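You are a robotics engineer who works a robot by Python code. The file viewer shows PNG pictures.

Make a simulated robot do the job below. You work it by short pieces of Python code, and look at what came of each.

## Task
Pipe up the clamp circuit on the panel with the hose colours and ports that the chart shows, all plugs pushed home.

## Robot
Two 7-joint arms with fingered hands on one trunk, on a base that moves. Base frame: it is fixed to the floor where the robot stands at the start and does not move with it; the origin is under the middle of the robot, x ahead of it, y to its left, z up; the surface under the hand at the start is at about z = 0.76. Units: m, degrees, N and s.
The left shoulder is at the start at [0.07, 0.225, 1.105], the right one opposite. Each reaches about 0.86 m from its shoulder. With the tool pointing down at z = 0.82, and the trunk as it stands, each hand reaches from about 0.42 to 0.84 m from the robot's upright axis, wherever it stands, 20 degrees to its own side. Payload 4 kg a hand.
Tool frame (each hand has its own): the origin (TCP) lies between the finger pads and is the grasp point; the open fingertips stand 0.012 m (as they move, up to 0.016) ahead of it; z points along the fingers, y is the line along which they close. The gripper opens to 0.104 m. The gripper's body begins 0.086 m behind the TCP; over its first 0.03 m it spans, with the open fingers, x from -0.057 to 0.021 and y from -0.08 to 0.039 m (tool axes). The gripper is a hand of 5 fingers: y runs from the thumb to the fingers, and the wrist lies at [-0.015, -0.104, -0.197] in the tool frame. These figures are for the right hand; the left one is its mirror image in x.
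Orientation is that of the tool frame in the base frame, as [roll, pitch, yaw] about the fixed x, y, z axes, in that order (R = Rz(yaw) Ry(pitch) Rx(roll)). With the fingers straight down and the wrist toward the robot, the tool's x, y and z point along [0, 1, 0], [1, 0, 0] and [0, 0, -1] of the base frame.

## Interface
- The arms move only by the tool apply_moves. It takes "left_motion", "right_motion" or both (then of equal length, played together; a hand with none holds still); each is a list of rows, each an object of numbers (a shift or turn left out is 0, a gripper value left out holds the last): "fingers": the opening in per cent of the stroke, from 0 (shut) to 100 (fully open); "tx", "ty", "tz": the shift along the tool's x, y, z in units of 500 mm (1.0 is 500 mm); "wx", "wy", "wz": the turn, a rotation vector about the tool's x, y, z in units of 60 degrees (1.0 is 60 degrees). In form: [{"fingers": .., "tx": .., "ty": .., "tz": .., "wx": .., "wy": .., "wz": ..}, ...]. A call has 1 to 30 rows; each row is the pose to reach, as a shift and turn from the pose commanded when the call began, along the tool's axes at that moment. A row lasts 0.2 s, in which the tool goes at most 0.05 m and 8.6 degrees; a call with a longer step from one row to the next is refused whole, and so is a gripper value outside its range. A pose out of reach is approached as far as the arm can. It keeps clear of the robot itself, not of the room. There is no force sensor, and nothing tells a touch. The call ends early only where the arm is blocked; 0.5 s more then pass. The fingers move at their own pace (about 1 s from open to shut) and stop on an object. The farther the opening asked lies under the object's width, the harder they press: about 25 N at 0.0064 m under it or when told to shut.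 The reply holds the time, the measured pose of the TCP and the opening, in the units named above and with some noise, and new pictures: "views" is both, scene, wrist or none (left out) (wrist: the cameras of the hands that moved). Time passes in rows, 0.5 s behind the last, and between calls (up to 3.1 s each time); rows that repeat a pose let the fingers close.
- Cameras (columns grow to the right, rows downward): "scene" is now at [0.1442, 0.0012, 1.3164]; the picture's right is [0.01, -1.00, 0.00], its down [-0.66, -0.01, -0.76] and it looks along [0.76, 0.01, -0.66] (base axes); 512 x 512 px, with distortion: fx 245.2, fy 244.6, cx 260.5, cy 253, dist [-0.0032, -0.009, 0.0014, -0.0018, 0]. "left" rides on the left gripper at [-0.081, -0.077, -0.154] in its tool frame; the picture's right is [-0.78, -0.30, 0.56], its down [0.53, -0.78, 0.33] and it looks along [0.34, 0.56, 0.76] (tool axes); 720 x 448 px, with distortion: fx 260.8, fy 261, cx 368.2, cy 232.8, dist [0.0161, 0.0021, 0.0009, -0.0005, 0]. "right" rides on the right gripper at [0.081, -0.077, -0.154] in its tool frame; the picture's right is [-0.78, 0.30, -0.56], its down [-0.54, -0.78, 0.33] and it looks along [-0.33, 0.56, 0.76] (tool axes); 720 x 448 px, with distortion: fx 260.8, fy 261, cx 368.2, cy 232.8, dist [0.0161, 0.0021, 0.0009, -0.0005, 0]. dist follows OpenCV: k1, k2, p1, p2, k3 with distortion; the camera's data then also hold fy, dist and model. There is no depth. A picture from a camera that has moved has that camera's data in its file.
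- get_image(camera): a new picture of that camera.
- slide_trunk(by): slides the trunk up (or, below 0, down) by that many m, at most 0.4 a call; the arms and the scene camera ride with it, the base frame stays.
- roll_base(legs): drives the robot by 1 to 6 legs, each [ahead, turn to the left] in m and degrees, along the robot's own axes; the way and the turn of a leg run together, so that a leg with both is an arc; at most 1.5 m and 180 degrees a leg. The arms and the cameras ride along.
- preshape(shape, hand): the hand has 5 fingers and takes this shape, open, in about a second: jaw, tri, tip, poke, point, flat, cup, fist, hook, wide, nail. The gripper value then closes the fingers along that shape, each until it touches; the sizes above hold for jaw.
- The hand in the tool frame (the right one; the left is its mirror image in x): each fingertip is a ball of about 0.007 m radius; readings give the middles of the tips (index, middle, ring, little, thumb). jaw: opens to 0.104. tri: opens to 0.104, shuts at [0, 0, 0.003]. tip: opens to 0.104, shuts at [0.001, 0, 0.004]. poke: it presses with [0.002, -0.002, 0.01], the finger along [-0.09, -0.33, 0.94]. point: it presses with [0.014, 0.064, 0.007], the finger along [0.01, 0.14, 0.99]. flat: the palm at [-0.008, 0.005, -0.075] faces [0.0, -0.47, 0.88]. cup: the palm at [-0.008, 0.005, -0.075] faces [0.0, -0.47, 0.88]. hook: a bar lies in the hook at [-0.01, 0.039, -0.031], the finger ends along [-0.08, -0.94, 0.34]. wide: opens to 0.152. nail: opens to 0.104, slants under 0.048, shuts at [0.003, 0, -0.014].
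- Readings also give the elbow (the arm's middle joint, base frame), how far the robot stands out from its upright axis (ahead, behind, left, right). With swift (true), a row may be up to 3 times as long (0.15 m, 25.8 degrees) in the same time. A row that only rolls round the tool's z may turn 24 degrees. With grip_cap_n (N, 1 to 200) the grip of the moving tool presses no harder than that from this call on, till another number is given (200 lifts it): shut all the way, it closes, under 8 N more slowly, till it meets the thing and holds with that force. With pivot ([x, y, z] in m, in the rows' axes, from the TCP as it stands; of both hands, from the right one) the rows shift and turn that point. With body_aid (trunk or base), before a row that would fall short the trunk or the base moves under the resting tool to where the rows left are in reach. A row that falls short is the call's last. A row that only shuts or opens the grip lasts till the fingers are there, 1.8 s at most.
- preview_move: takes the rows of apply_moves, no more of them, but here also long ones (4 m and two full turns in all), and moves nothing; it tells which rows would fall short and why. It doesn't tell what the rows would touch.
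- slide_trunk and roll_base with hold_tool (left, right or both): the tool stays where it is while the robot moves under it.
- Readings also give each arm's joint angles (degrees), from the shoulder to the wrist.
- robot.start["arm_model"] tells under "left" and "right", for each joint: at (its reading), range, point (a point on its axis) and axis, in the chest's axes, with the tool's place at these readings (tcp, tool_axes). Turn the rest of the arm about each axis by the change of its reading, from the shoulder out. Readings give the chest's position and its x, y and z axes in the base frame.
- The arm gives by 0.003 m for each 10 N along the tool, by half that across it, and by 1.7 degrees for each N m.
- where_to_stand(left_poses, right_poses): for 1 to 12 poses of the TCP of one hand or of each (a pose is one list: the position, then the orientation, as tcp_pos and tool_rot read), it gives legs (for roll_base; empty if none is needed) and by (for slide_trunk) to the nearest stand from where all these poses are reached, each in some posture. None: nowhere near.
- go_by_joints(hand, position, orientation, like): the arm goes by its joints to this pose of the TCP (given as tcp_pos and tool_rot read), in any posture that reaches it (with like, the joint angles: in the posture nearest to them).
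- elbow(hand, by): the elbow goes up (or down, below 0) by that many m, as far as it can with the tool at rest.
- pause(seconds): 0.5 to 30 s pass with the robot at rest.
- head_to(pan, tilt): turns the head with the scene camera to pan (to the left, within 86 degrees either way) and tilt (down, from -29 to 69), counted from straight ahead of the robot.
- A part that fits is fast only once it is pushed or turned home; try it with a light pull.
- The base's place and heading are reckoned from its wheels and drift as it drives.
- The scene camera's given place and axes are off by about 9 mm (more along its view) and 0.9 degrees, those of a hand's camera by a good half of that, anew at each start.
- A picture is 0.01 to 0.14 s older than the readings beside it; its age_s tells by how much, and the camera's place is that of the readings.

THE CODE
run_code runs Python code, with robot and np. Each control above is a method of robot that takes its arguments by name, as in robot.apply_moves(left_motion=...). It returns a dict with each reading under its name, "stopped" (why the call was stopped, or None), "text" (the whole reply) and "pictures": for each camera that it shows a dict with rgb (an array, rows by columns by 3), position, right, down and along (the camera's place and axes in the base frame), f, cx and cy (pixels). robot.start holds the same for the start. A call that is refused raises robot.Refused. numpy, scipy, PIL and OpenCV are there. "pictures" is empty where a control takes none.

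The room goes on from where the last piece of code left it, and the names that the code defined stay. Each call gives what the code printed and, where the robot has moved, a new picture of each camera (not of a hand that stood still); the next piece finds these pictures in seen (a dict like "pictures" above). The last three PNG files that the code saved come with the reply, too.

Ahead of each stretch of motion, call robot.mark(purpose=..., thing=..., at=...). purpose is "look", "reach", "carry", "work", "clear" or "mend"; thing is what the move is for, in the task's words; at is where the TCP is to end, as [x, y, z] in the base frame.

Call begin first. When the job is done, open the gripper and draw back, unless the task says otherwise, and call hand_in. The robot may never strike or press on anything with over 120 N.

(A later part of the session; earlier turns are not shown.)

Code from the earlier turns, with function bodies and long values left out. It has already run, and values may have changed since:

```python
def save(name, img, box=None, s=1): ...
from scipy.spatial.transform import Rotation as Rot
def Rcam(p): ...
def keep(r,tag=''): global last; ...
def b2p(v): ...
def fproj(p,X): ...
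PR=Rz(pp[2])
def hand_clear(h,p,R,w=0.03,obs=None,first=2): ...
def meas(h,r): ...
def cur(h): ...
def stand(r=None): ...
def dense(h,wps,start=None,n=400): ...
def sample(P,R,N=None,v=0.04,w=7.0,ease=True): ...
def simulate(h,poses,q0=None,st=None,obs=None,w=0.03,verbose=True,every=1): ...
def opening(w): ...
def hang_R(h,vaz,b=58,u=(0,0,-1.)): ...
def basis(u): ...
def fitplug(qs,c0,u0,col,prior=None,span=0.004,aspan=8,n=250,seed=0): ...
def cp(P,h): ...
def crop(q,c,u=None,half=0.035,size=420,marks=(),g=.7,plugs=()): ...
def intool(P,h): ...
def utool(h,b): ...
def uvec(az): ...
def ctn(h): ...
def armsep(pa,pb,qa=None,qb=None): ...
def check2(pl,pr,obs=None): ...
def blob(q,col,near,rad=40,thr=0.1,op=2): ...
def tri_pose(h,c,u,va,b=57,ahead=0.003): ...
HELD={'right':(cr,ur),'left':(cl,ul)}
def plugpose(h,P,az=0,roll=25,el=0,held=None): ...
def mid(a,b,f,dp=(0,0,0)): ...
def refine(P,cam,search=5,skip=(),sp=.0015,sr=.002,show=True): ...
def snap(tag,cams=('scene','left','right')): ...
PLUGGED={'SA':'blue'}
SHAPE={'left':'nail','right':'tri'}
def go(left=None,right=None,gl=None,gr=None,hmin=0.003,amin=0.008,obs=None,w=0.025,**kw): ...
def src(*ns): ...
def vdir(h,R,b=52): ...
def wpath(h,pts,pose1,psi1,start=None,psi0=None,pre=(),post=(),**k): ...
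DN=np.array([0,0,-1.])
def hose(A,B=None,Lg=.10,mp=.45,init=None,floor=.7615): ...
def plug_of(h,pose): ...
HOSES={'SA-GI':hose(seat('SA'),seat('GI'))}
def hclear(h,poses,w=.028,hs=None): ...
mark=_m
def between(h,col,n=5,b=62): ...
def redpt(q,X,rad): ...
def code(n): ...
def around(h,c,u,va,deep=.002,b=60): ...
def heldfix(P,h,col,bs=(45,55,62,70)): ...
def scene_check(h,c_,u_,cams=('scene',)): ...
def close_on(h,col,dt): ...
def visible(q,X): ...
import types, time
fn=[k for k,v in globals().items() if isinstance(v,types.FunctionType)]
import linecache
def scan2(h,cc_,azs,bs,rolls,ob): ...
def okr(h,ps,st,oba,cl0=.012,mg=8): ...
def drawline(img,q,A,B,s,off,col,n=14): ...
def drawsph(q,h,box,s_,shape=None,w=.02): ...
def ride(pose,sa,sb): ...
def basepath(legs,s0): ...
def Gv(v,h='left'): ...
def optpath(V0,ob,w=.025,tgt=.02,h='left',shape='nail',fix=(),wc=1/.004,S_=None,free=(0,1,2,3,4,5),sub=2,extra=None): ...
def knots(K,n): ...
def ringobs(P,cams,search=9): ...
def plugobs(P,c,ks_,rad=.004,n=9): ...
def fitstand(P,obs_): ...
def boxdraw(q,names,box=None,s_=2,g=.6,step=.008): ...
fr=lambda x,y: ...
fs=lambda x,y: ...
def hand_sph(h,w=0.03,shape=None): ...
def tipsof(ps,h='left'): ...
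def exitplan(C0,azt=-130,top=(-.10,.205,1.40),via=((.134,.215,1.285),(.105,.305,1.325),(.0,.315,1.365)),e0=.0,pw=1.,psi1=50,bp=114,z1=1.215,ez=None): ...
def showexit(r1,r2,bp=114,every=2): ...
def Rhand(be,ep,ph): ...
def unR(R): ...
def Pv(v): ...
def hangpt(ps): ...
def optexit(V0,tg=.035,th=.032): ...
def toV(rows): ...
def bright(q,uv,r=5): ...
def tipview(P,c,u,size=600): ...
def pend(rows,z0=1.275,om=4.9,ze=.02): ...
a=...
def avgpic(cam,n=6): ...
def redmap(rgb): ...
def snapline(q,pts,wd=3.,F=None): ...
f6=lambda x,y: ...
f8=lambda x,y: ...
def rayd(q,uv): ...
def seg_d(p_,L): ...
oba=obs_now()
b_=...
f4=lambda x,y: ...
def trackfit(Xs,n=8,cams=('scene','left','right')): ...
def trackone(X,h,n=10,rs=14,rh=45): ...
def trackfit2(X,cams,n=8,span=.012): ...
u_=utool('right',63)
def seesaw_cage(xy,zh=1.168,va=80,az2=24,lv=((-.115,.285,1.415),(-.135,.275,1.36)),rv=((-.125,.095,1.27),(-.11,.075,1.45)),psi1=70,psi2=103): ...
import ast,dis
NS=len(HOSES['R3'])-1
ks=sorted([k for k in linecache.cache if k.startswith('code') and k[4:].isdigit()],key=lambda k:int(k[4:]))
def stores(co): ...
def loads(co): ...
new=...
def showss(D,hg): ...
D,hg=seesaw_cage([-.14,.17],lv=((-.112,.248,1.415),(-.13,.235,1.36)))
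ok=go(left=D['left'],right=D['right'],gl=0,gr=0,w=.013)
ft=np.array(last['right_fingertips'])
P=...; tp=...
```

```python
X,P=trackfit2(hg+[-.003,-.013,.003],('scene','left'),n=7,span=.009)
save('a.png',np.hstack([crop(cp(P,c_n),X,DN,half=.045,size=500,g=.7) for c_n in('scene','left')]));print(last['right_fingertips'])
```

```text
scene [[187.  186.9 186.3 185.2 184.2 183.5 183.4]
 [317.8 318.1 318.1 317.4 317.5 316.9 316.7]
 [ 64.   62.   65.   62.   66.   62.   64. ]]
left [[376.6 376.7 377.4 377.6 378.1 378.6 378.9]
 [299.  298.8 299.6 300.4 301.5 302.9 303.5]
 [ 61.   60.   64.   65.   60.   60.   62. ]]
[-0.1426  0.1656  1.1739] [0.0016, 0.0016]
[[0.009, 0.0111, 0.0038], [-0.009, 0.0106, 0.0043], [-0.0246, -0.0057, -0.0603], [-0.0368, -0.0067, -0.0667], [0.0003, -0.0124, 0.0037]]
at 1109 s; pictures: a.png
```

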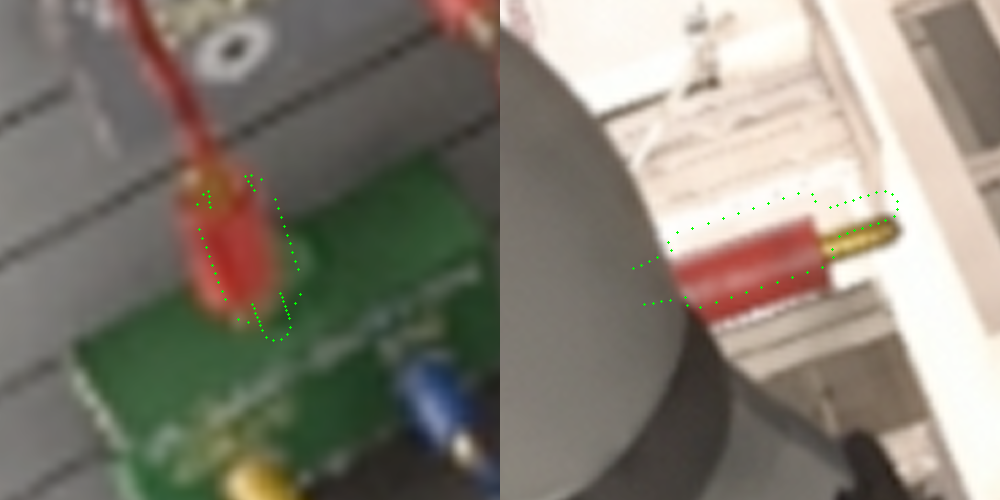

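```python
c=np.array([-.1422,.166,1.1735]);mark('reach','hanging plug of the last red hose',tri_pose('left',c,DN,82)[0])
ok=around('left',c,DN,82,deep=.001);ct,ut,z0=between('left','red',n=4,b=60)
pm,Rm=meas('left',last);x=(PR.T@Rm).T@(c-b2p(pm));print('expected',x*1e3,'z0',(x[2]+x[0]*.577)*1e3,ut);P=scene_check('left',ct,ut)
```

```text
left at [-0.142   0.1686  1.1783] err [ 0.4 -0.4 -1.8] [-0.2 -0.2  0.2] q [ 69.  73. -84. 115. -33.  57.  23.] psi 93 arm 106 panel w 0.0233 z 1.381 t 1111.9
x [2.5 4.4 4.4 4.4] y [3.2 6.  6.1 6.1] z0 [15.  19.1 19.3 19.4] [56. 58. 62. 57.]
expected [-1.5036  0.3238  3.4348] z0 2.56719560771291 [-0.8663  0.0107  0.4994]
[-0.149   0.1533  1.172 ] [-0.007 -0.001 -1.   ]
at 1112 s; pictures: scene, right, left, a.png, b.png
```

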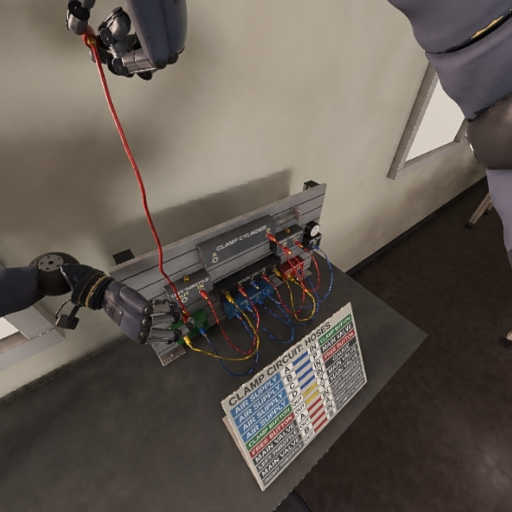

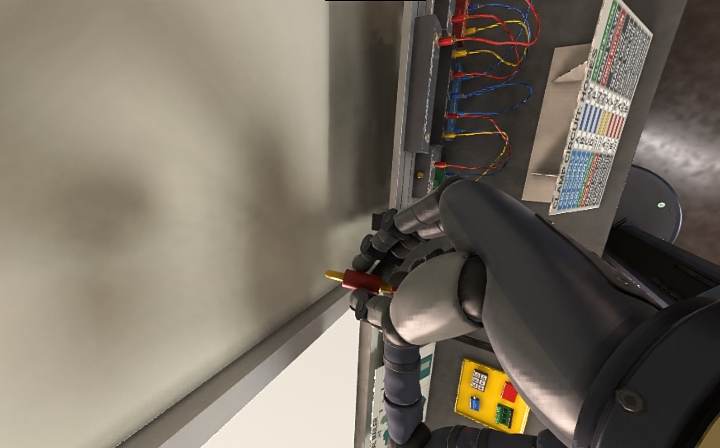

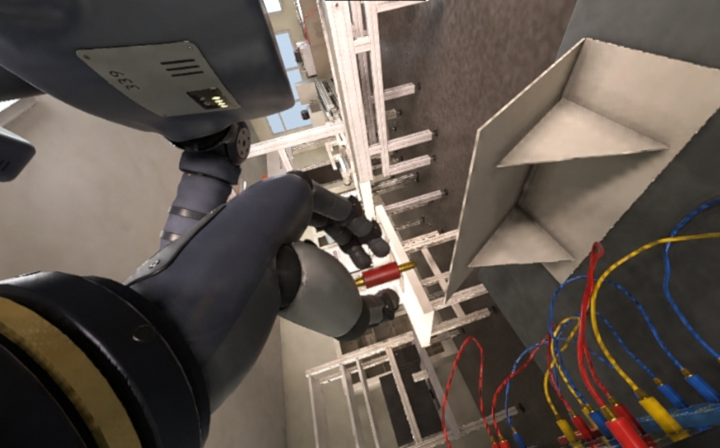

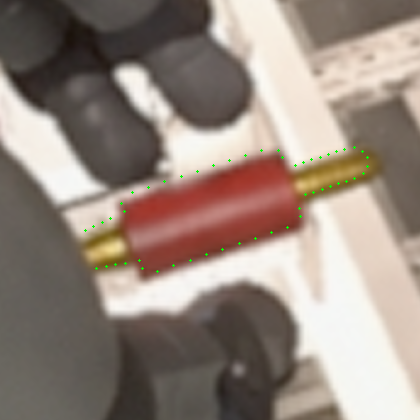

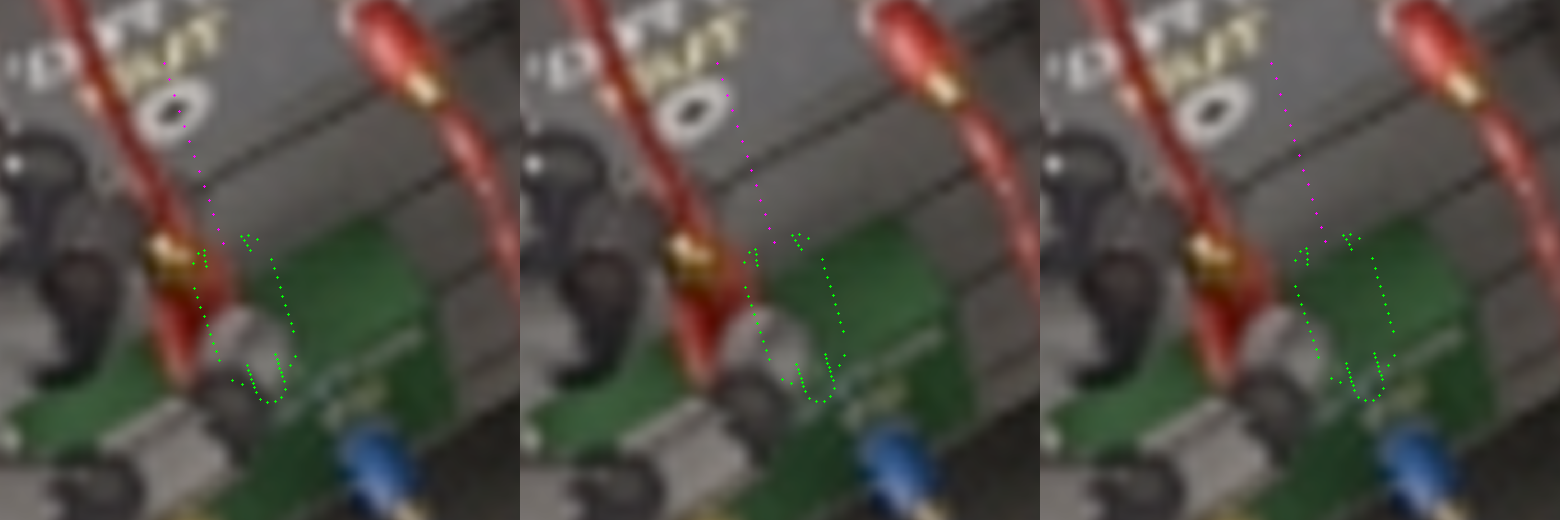

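```python
qs=refine(P,'scene',search=3,skip=tuple(PLUGGED),show=True);ql_=cp(P,'left');pm,Rm=meas('left',last);p_,R_=b2p(pm),PR.T@Rm
qt=intool(P,'left');M=Rcam(ql_)@Rcam(qt).T;cw=ql_['position']+M@(ct-qt['position']);uw=M@ut;r_=cw-ql_['position'];r_/=np.linalg.norm(r_)
ts=(-.011,-.014,-.017,-.020);print([((qt['position']+M.T@(cw+t*r_-ql_['position']))*1e3).round(1) for t in ts])
ft=np.array(last['left_fingertips']);tw=p_+ft[[0,1,4]]@R_.T;tt=np.linspace(0,6.28,24)[:,None];mk=[]
for x in tw: a,b_=basis((x-qs['position'])/np.linalg.norm(x-qs['position']));mk.append(x+.007*(np.cos(tt)*a+np.sin(tt)*b_))
save('b.png',np.hstack([crop(qs,cw-.015*r_+[0,0,.005],half=.032,size=390,g=.7,marks=mk if i==0 else(),plugs=[(cw+t*r_,uw)]) for i,t in enumerate(ts)]))
```

```text
scene CA LO shift [-0.4  0.1  0.1] [0.01 0.02 0.01] res 0.09
[array([-0.2,  0.9,  6.8]), array([-1.4, -0.3,  4.3]), array([-2.5, -1.5,  1.8]), array([-3.6, -2.7, -0.7])]
at 1112 s; pictures: b.png
```

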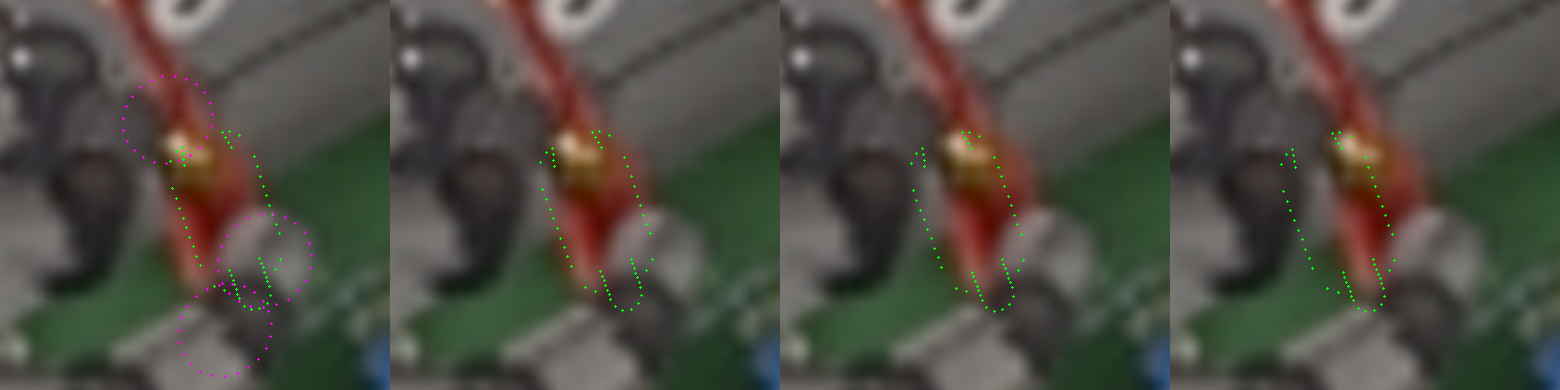

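```python
o2=close_on('left','red',(.002,.0013,.0008))
P2=snap('g',cams=('right',));o_,im=heldfix(P2,'right','red',bs=(55,62,70));save('c.png',im);print(last['right_fingertips'])
```

```text
left at [-0.1436  0.1671  1.1797] err [ 0.9 -0.4 -2.3] [-0.2 -0.2  0.2] q [ 69.  73. -84. 116. -34.  56.  24.] psi 93 arm 106 panel w 0.0063 z 1.381 t 1114.0
index 23.4 middle 22.2 [[-0.0088, 0.0115, 0.0045], [0.0083, 0.0103, 0.0025], [0.001, -0.0119, 0.0036]]
45 [-2.2 -0.3  4.2] yaw -6.4 [np.float64(46.0)] z0 2.0
55 [-2.2 -0.1  3.4] yaw -5.5 [np.float64(48.0)] z0 1.8
62 [-1.7 -0.2  3.6] yaw -7.6 [np.float64(47.0)] z0 2.7
70 [-1.5 -0.1  4.7] yaw -9.8 [np.float64(46.0)] z0 4.2
[-0.1427  0.1649  1.1738] [ 0.087 -0.102 -0.991]
55 [ 2.6 -1.3  3.2] yaw -1.8 [np.float64(57.0)] z0 1.4
62 [ 2.6 -1.2  3.5] yaw -4.6 [np.float64(56.0)] z0 2.2
70 [ 2.2 -1.   3.8] yaw -7.7 [np.float64(56.0)] z0 3.0
[[0.0086, 0.0112, 0.0038], [-0.0088, 0.01, 0.0044], [-0.0246, -0.0057, -0.0603], [-0.0368, -0.0067, -0.0667], [0.0001, -0.0131, 0.0014]]
at 1114 s; pictures: scene, left, a.png, b.png, c.png
```

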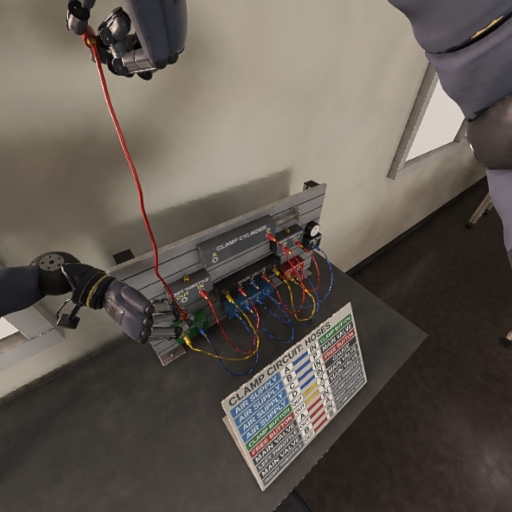

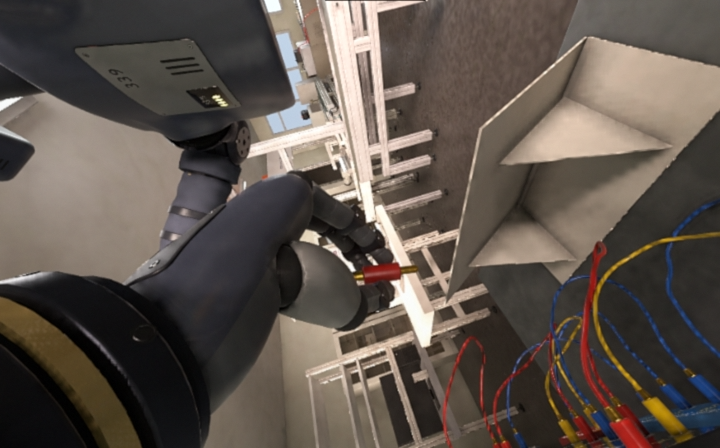

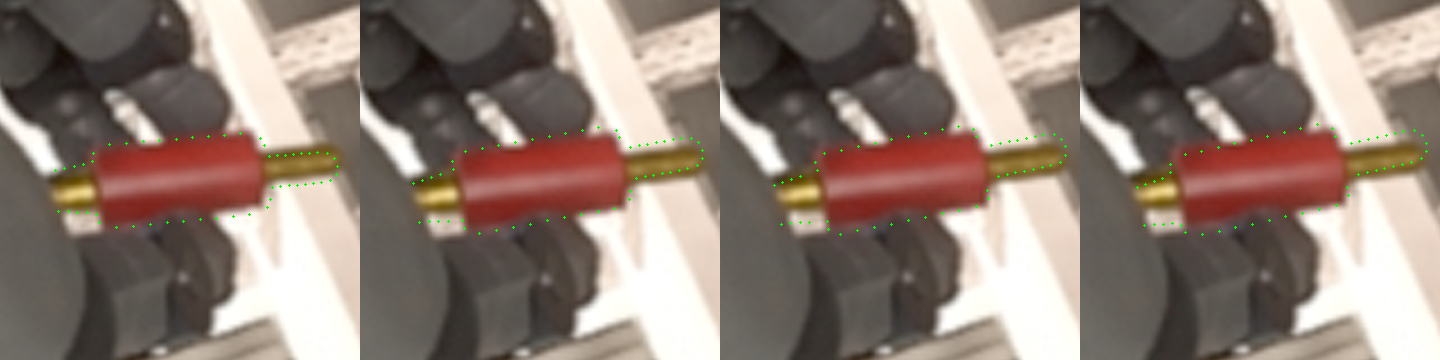

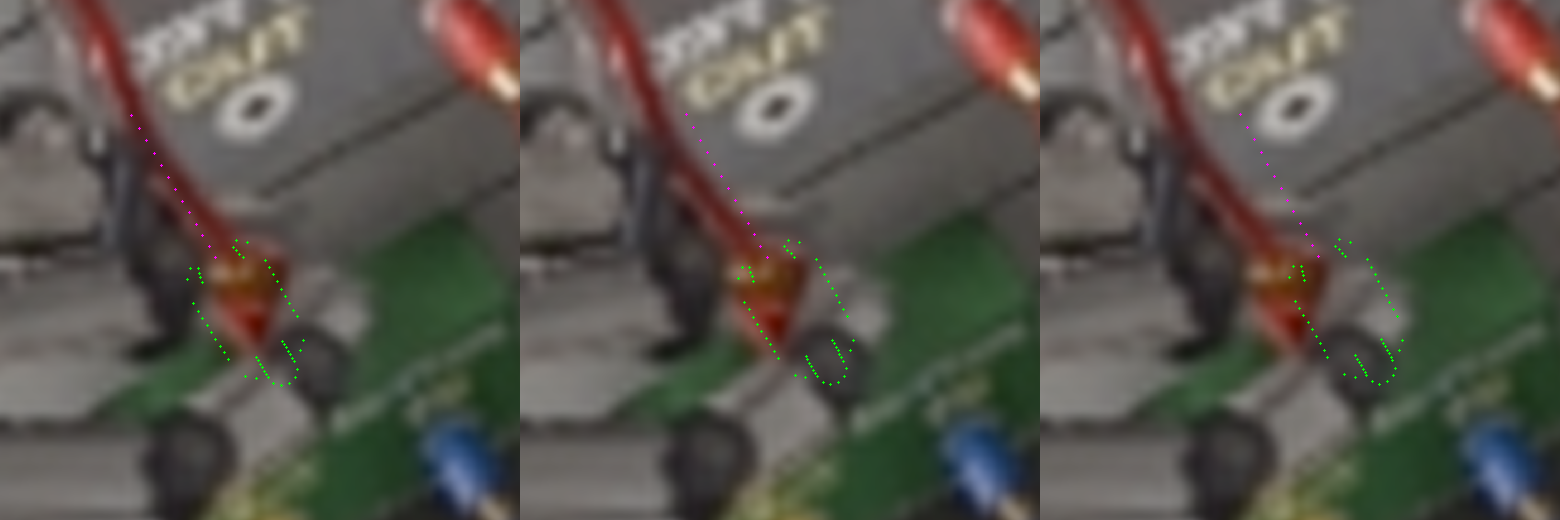

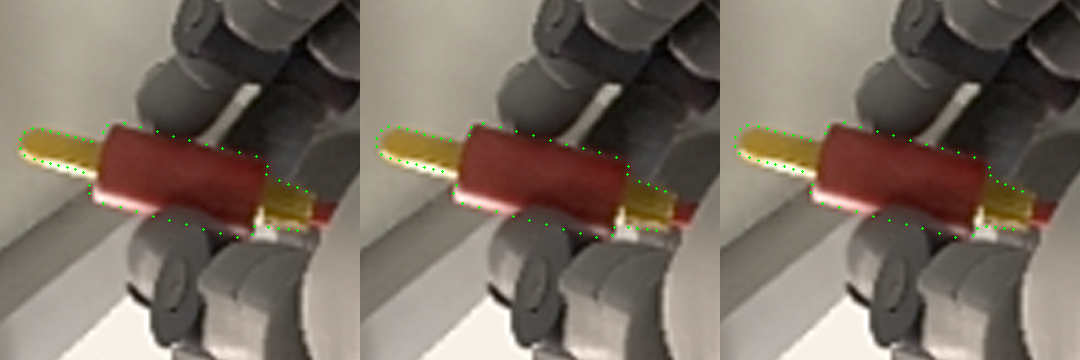

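```python
P=snap('g');qs=refine(P,'scene',search=3,skip=tuple(PLUGGED),show=False);ql_=cp(P,'left');qt=intool(P,'left');M=Rcam(ql_)@Rcam(qt).T;ft=np.array(last['left_fingertips']);print(ft[[0,1,4]])
tow=lambda x:ql_['position']+M@(np.array(x)-qt['position']);ims=[];ims2=[]
tw=[tow(f_) for f_ in ft[[0,1,4]]];mk=[]
for x in tw: a,b_=basis((x-qs['position'])/np.linalg.norm(x-qs['position']));mk.append(x+.007*(np.cos(tt)*a+np.sin(tt)*b_))
for b_,ym in((42,-.0005),(42,-.002),(52,-.0005),(52,-.002)):
    u0=utool('left',b_);c1,u1,s=fitplug([qt],np.array([0,ym,.003])+.003*u0,u0,'red',prior=lambda c,u:((u[0]-u0[0])**2+(u[2]-u0[2])**2)/.005**2+((c[1]-ym)/.0002)**2,aspan=8,span=.003,n=200)
    print(b_,(c1*1e3).round(1),'yaw %.1f'%np.degrees(np.arcsin(u1[1])),s,'z0 %.1f'%((c1[2]-c1[0]*u1[2]/u1[0])*1e3))
    ims.append(crop(qs,tow([0,0,.003]),half=.03,size=390,g=.7,marks=mk if not ims else(),plugs=[(tow(c1),M@u1)]));ims2.append(crop(qt,c1,u1,half=.03,size=390,g=.8))
save('a.png',np.vstack([np.hstack(ims),np.hstack(ims2)]))
```

```text
[[-0.0088  0.0115  0.0045]
 [ 0.0083  0.0103  0.0025]
 [ 0.001  -0.0119  0.0036]]
42 [-2.3 -0.5  3.6] yaw -4.9 [np.float64(45.0)] z0 1.0
42 [-3.5 -2.   1.7] yaw 3.2 [np.float64(44.0)] z0 -2.2
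52 [-2.4 -0.5  2.9] yaw -3.9 [np.float64(47.0)] z0 1.0
52 [-3.2 -2.   1.1] yaw -2.0 [np.float64(44.0)] z0 -1.4
at 1114 s; pictures: a.png
```

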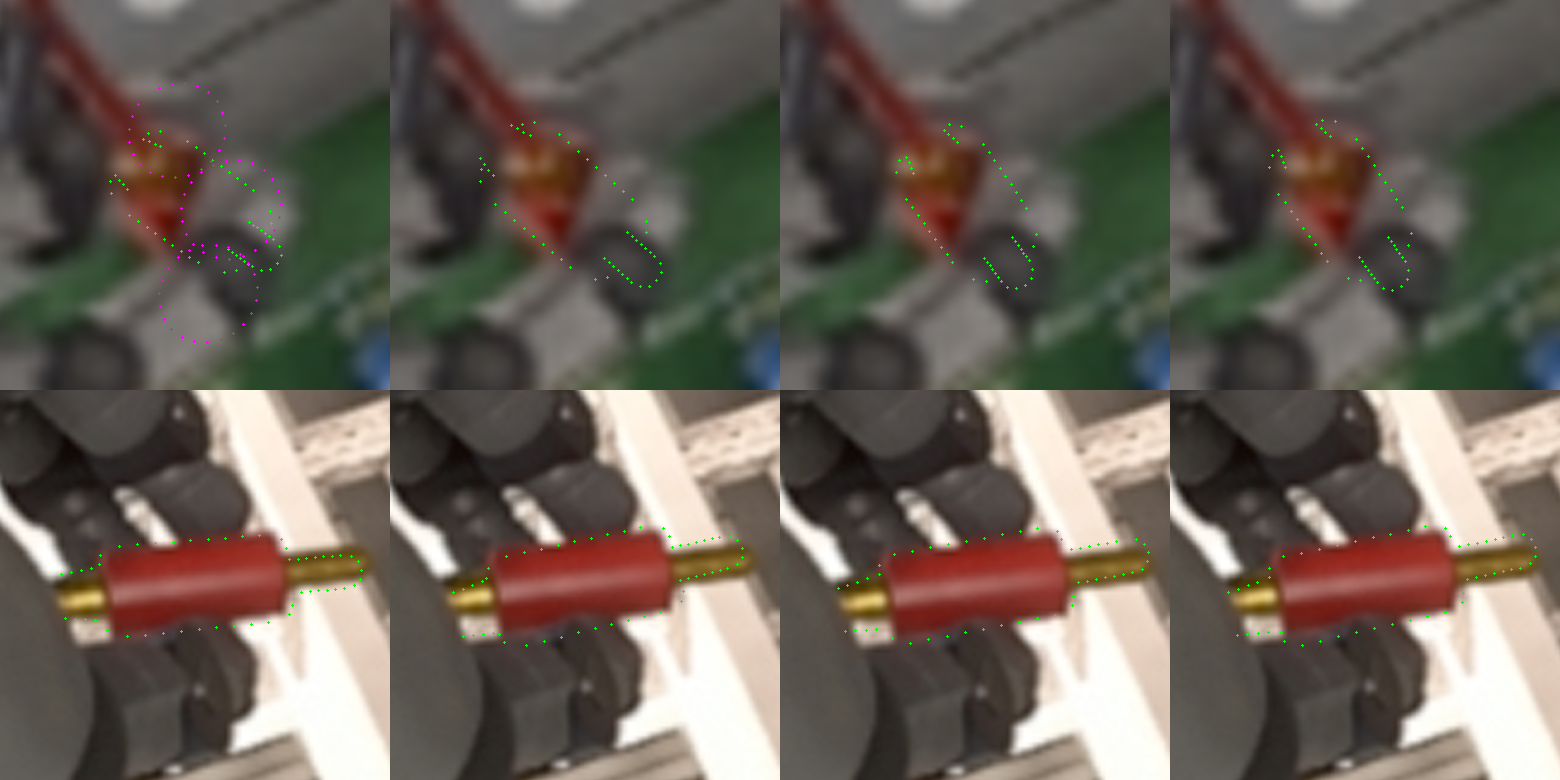

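```python
p,R=cur('left');t=(p+R@np.array([-.0003,0,-.0028]),R);mark('mend','plug of the last red hose (sat too deep in the pads)',t[0])
ok=go(left=[(p,R),(p,R),mid((p,R),t,.6),t,t],gl=[opening(.021)]*5,grip_cap_n=3)
def leftcheck(n=4,ts=None):
    ct,ut,z0=between('left','red',n=n,b=60);P=snap('g');qs=refine(P,'scene',search=3,skip=tuple(PLUGGED),show=False);ql_=cp(P,'left');qt=intool(P,'left');M=Rcam(ql_)@Rcam(qt).T;tow=lambda x:ql_['position']+M@(np.array(x)-qt['position'])
    r=(ct-qt['position']);r/=np.linalg.norm(r);cs=[ct+r*(z_-ct[2])/r[2] for z_ in(.002,.0045,.007,.0095)];print([(x*1e3).round(1) for x in cs],ut.round(3))
    save('b.png',np.hstack([crop(qs,tow([0,0,.003]),half=.03,size=390,g=.7,plugs=[(tow(x),M@ut)]) for x in cs]))
leftcheck()
```

```text
left at [-0.1432  0.1697  1.1808] err [ 0.5 -1.  -0.9] [-0.2 -0.2  0.2] q [ 70.  73. -83. 116. -33.  57.  24.] psi 93 arm 109 panel w 0.0216 z 1.381 t 1115.8
x [0.2 1.5 1.5 1.2] y [3.7 1.7 1.8 1.4] z0 [14.2 17.4 17.5 16.6] [55. 56. 56. 58.]
[array([-5. , -4.3,  2. ]), array([-3.9, -3.1,  4.5]), array([-2.8, -1.9,  7. ]), array([-1.7, -0.8,  9.5])] [-0.875  0.044  0.481]
at 1116 s; pictures: scene, left, a.png, b.png
```

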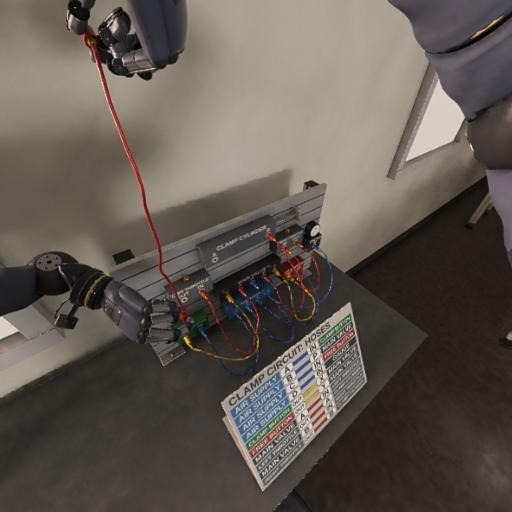

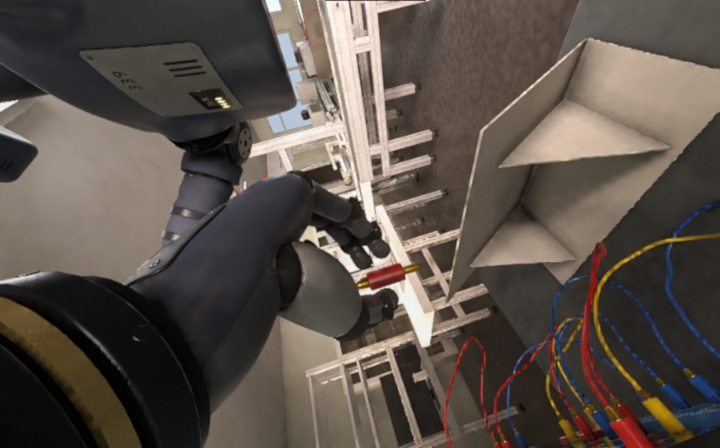

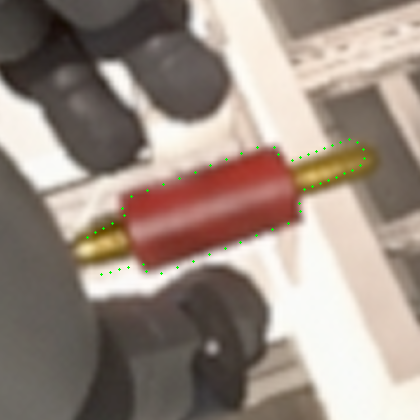

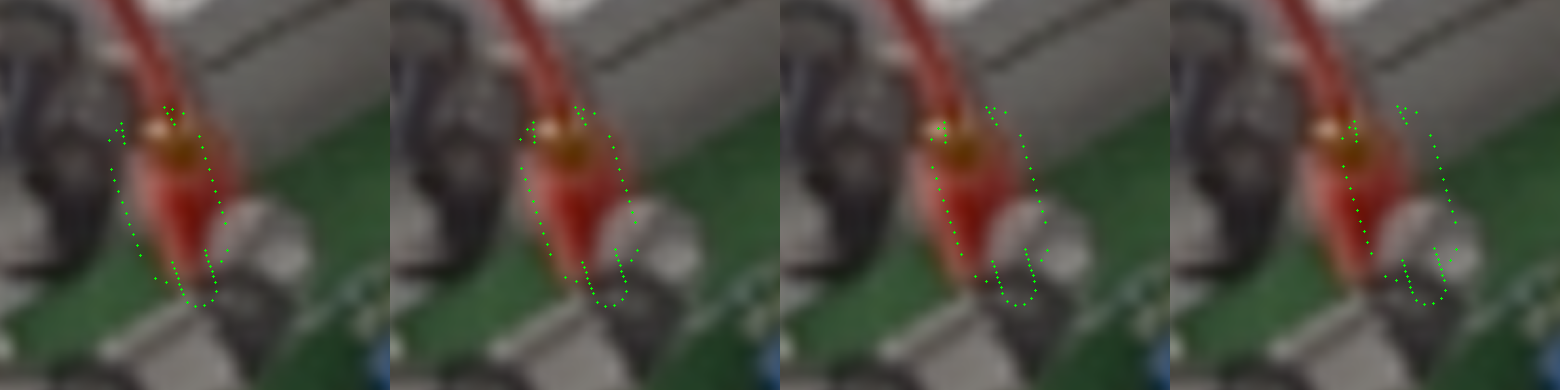

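```python
uv=[]
for i in range(5):
    P=snap('t',cams=('scene','left'));q=intool(P,'left');bb=blob(q,'red',fproj(q,np.array([-.003,-.002,.005]))[0],rad=25,op=3,thr=.15);uv.append(np.r_[bb[:2],redpt(cp(P,'scene'),np.array([-.142,.166,1.178]),6)])
print(np.array(uv).T.round(1))
if np.ptp(np.array(uv),axis=0).max()<1.5: o2=close_on('left','red',(-.0004,-.0016,-.001))
```

```text
[[385.5 385.5 385.5 385.4 385.4]
 [275.4 275.4 275.5 275.5 275.5]
 [183.9 183.9 183.9 183.9 183.9]
 [316.3 316.3 316.3 316.2 316.3]]
left at [-0.1415  0.1705  1.181 ] err [ 0.8 -0.8 -1. ] [-0.2 -0.2  0.2] q [ 69.  73. -83. 116. -33.  57.  23.] psi 93 arm 108 panel w 0.0055 z 1.381 t 1118.0
index 20.2 middle 23.1 [[-0.0085, 0.0082, 0.0039], [0.0082, 0.0111, 0.0037], [-0.0003, -0.012, 0.003]]
45 [-0.8 -1.  11.7] yaw 7.9 [np.float64(38.0)] z0 10.9
55 [-1.3 -0.7  9.3] yaw -0.5 [np.float64(38.0)] z0 8.4
62 [-1.1 -0.8  8.9] yaw -3.6 [np.float64(38.0)] z0 8.3
70 [-1.3 -0.6  9.4] yaw -7.0 [np.float64(38.0)] z0 8.9
[-0.141   0.1622  1.1742] [ 0.001 -0.091 -0.996]
at 1118 s; pictures: scene, left, a.png, b.png
```

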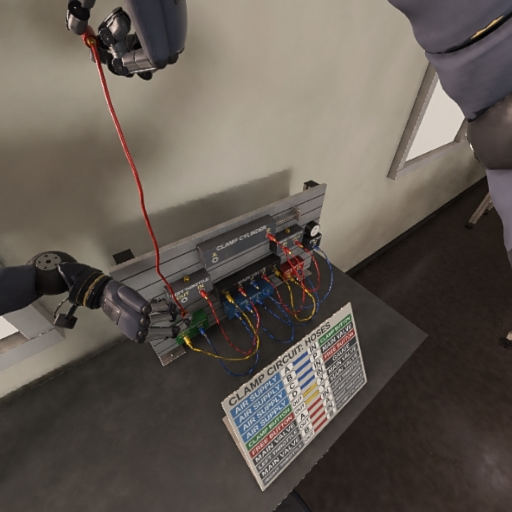

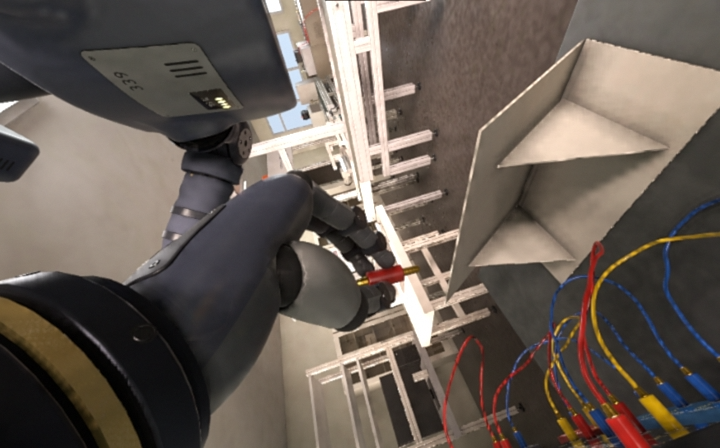

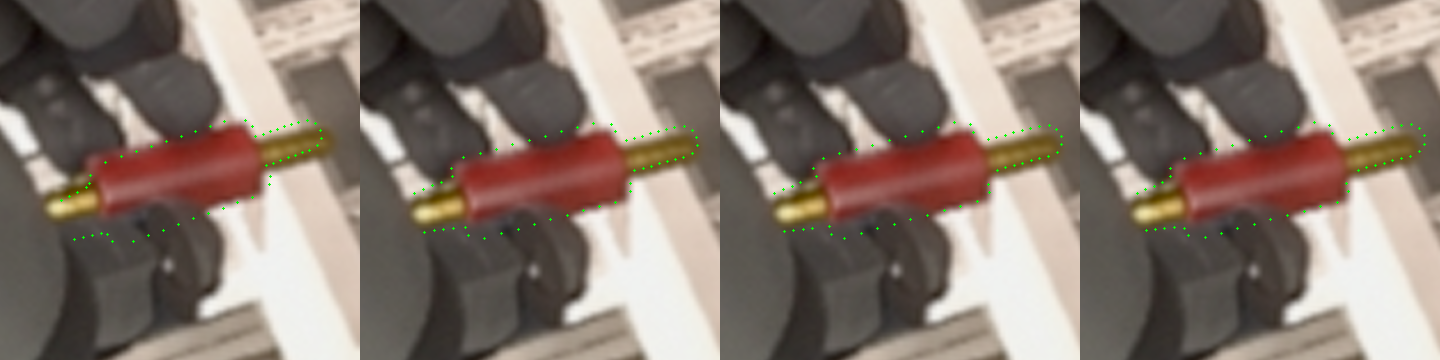

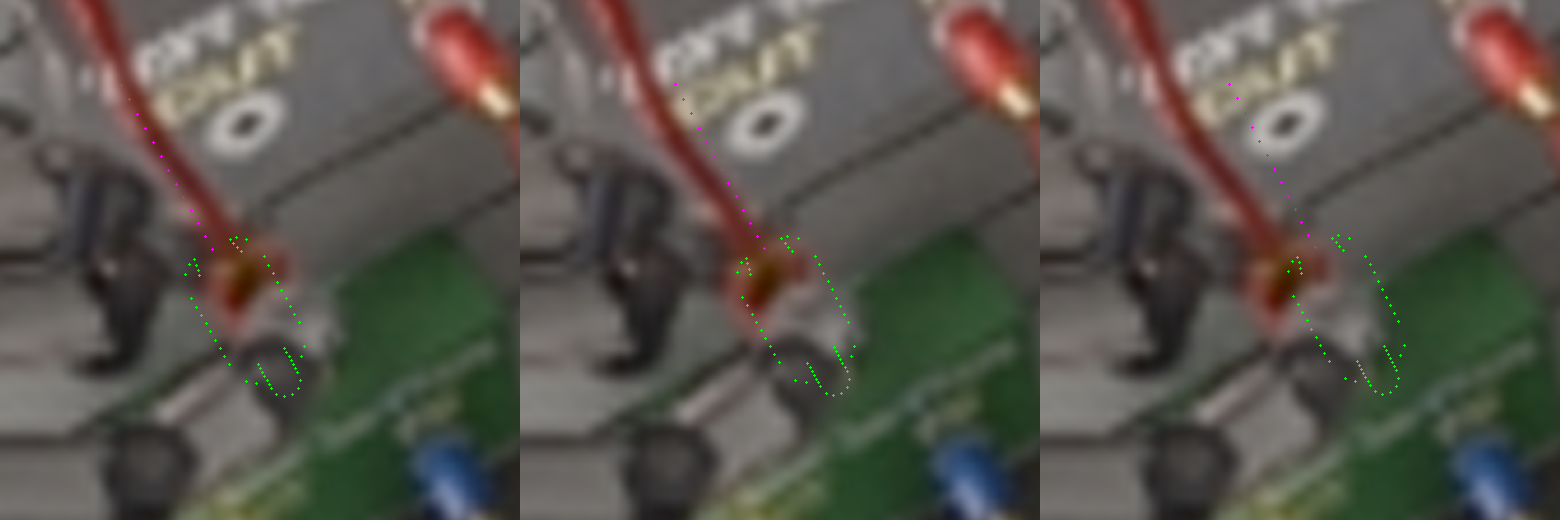

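```python
p,R=cur('left');piv=np.array([-.002,-.001,.0045]);R2=R@Rot.from_rotvec([0,np.radians(6),0]).as_matrix();print(np.degrees(np.arccos((R.T@DN)[2])),np.degrees(np.arccos((R2.T@DN)[2])))
t=(p+R@(piv+[.0003,0,.0024])-R2@piv,R2)
ok=go(left=[(p,R),(p,R),mid((p,R),t,.5),t,t,t],gl=[opening(.021)]*6,grip_cap_n=3)
leftcheck()
uv=[]
for i in range(4):
    P=snap('t',cams=('scene','left'));q=intool(P,'left');bb=blob(q,'red',fproj(q,np.array([-.003,-.002,.005]))[0],rad=25,op=3,thr=.15);uv.append(np.r_[bb[:2],redpt(cp(P,'scene'),np.array([-.142,.166,1.178]),6)])
print(np.array(uv).T.round(1))
```

```text
59.999999999999986 65.99999999999999
left at [-0.1417  0.1687  1.1797] err [ 1.6 -0.6 -1.9] [ 0.  -0.4  0.1] q [ 66.  74. -82. 115. -28.  56.  14.] psi 94 arm 104 panel w 0.0197 z 1.381 t 1120.2
x [4.2 2.9 2.5 2.7] y [5.5 6.2 4.8 6. ] z0 [20.9 17.3 16.6 16.7] [54. 53. 63. 51.]
[array([-3.3, -1.3,  2. ]), array([-2.2, -0.1,  4.5]), array([-1. ,  1.2,  7. ]), array([0.1, 2.4, 9.5])] [-0.876  0.07   0.475]
[[382.5 384.7 382.5 383.5]
 [272.2 270.6 272.2 271.6]
 [183.8 183.8 183.8 183.8]
 [317.1 317.1 317.1 317.1]]
at 1121 s; pictures: scene, left, a.png, b.png
```

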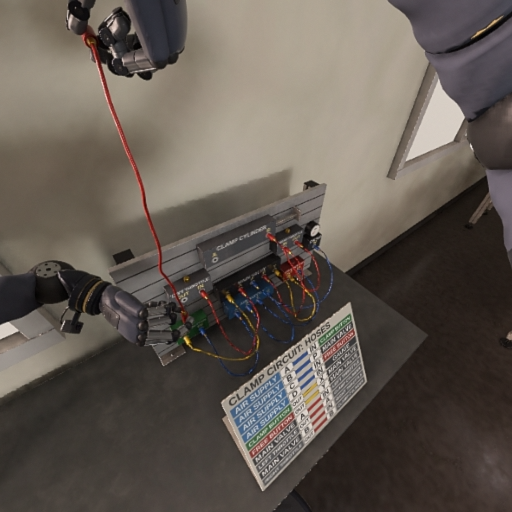

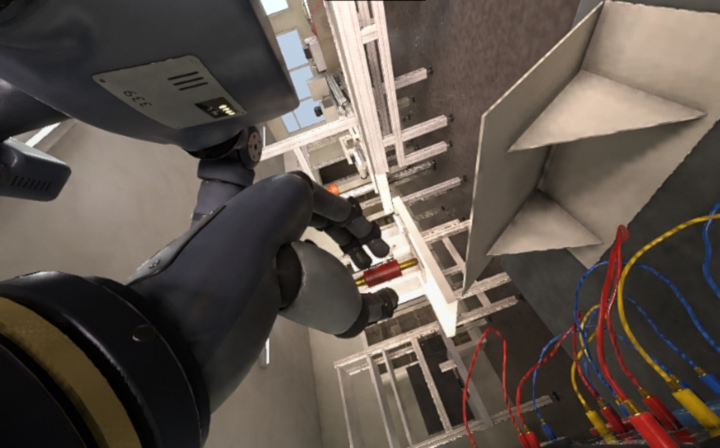

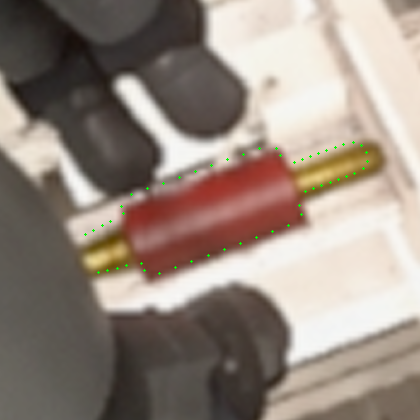

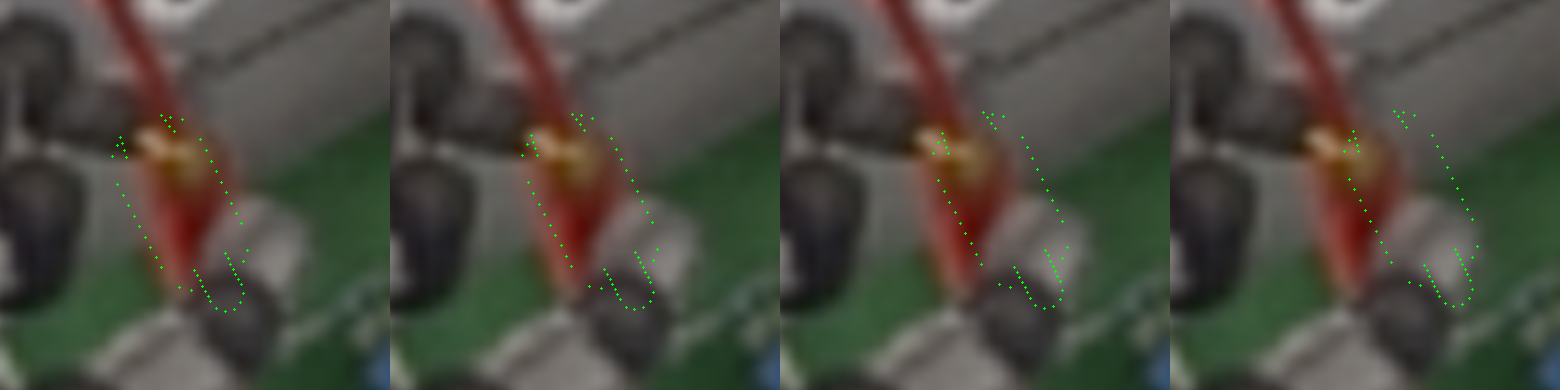

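```python
o2=close_on('left','red',(0,0,.0003))
```

```text
left at [-0.1418  0.1684  1.1796] err [ 1.4 -0.5 -1.8] [ 0.  -0.4  0.1] q [ 66.  74. -82. 115. -29.  56.  14.] psi 94 arm 104 panel w 0.0077 z 1.381 t 1122.5
index 23.0 middle 22.2 [[-0.0081, 0.0112, 0.0045], [0.0095, 0.0104, 0.0039], [-0.0004, -0.0118, 0.0026]]
45 [-4.  -0.1  1.9] yaw 8.8 [np.float64(42.0)] z0 -2.1
55 [-2.8 -0.1  4.9] yaw 8.9 [np.float64(42.0)] z0 3.0
62 [-2.4 -0.1  4.6] yaw 6.1 [np.float64(41.0)] z0 3.4
70 [-3.  -0.1  4.8] yaw 2.6 [np.float64(42.0)] z0 3.7
[-0.1408  0.1646  1.1732] [-0.173 -0.164 -0.971]
at 1123 s; pictures: scene, left, a.png, b.png
```

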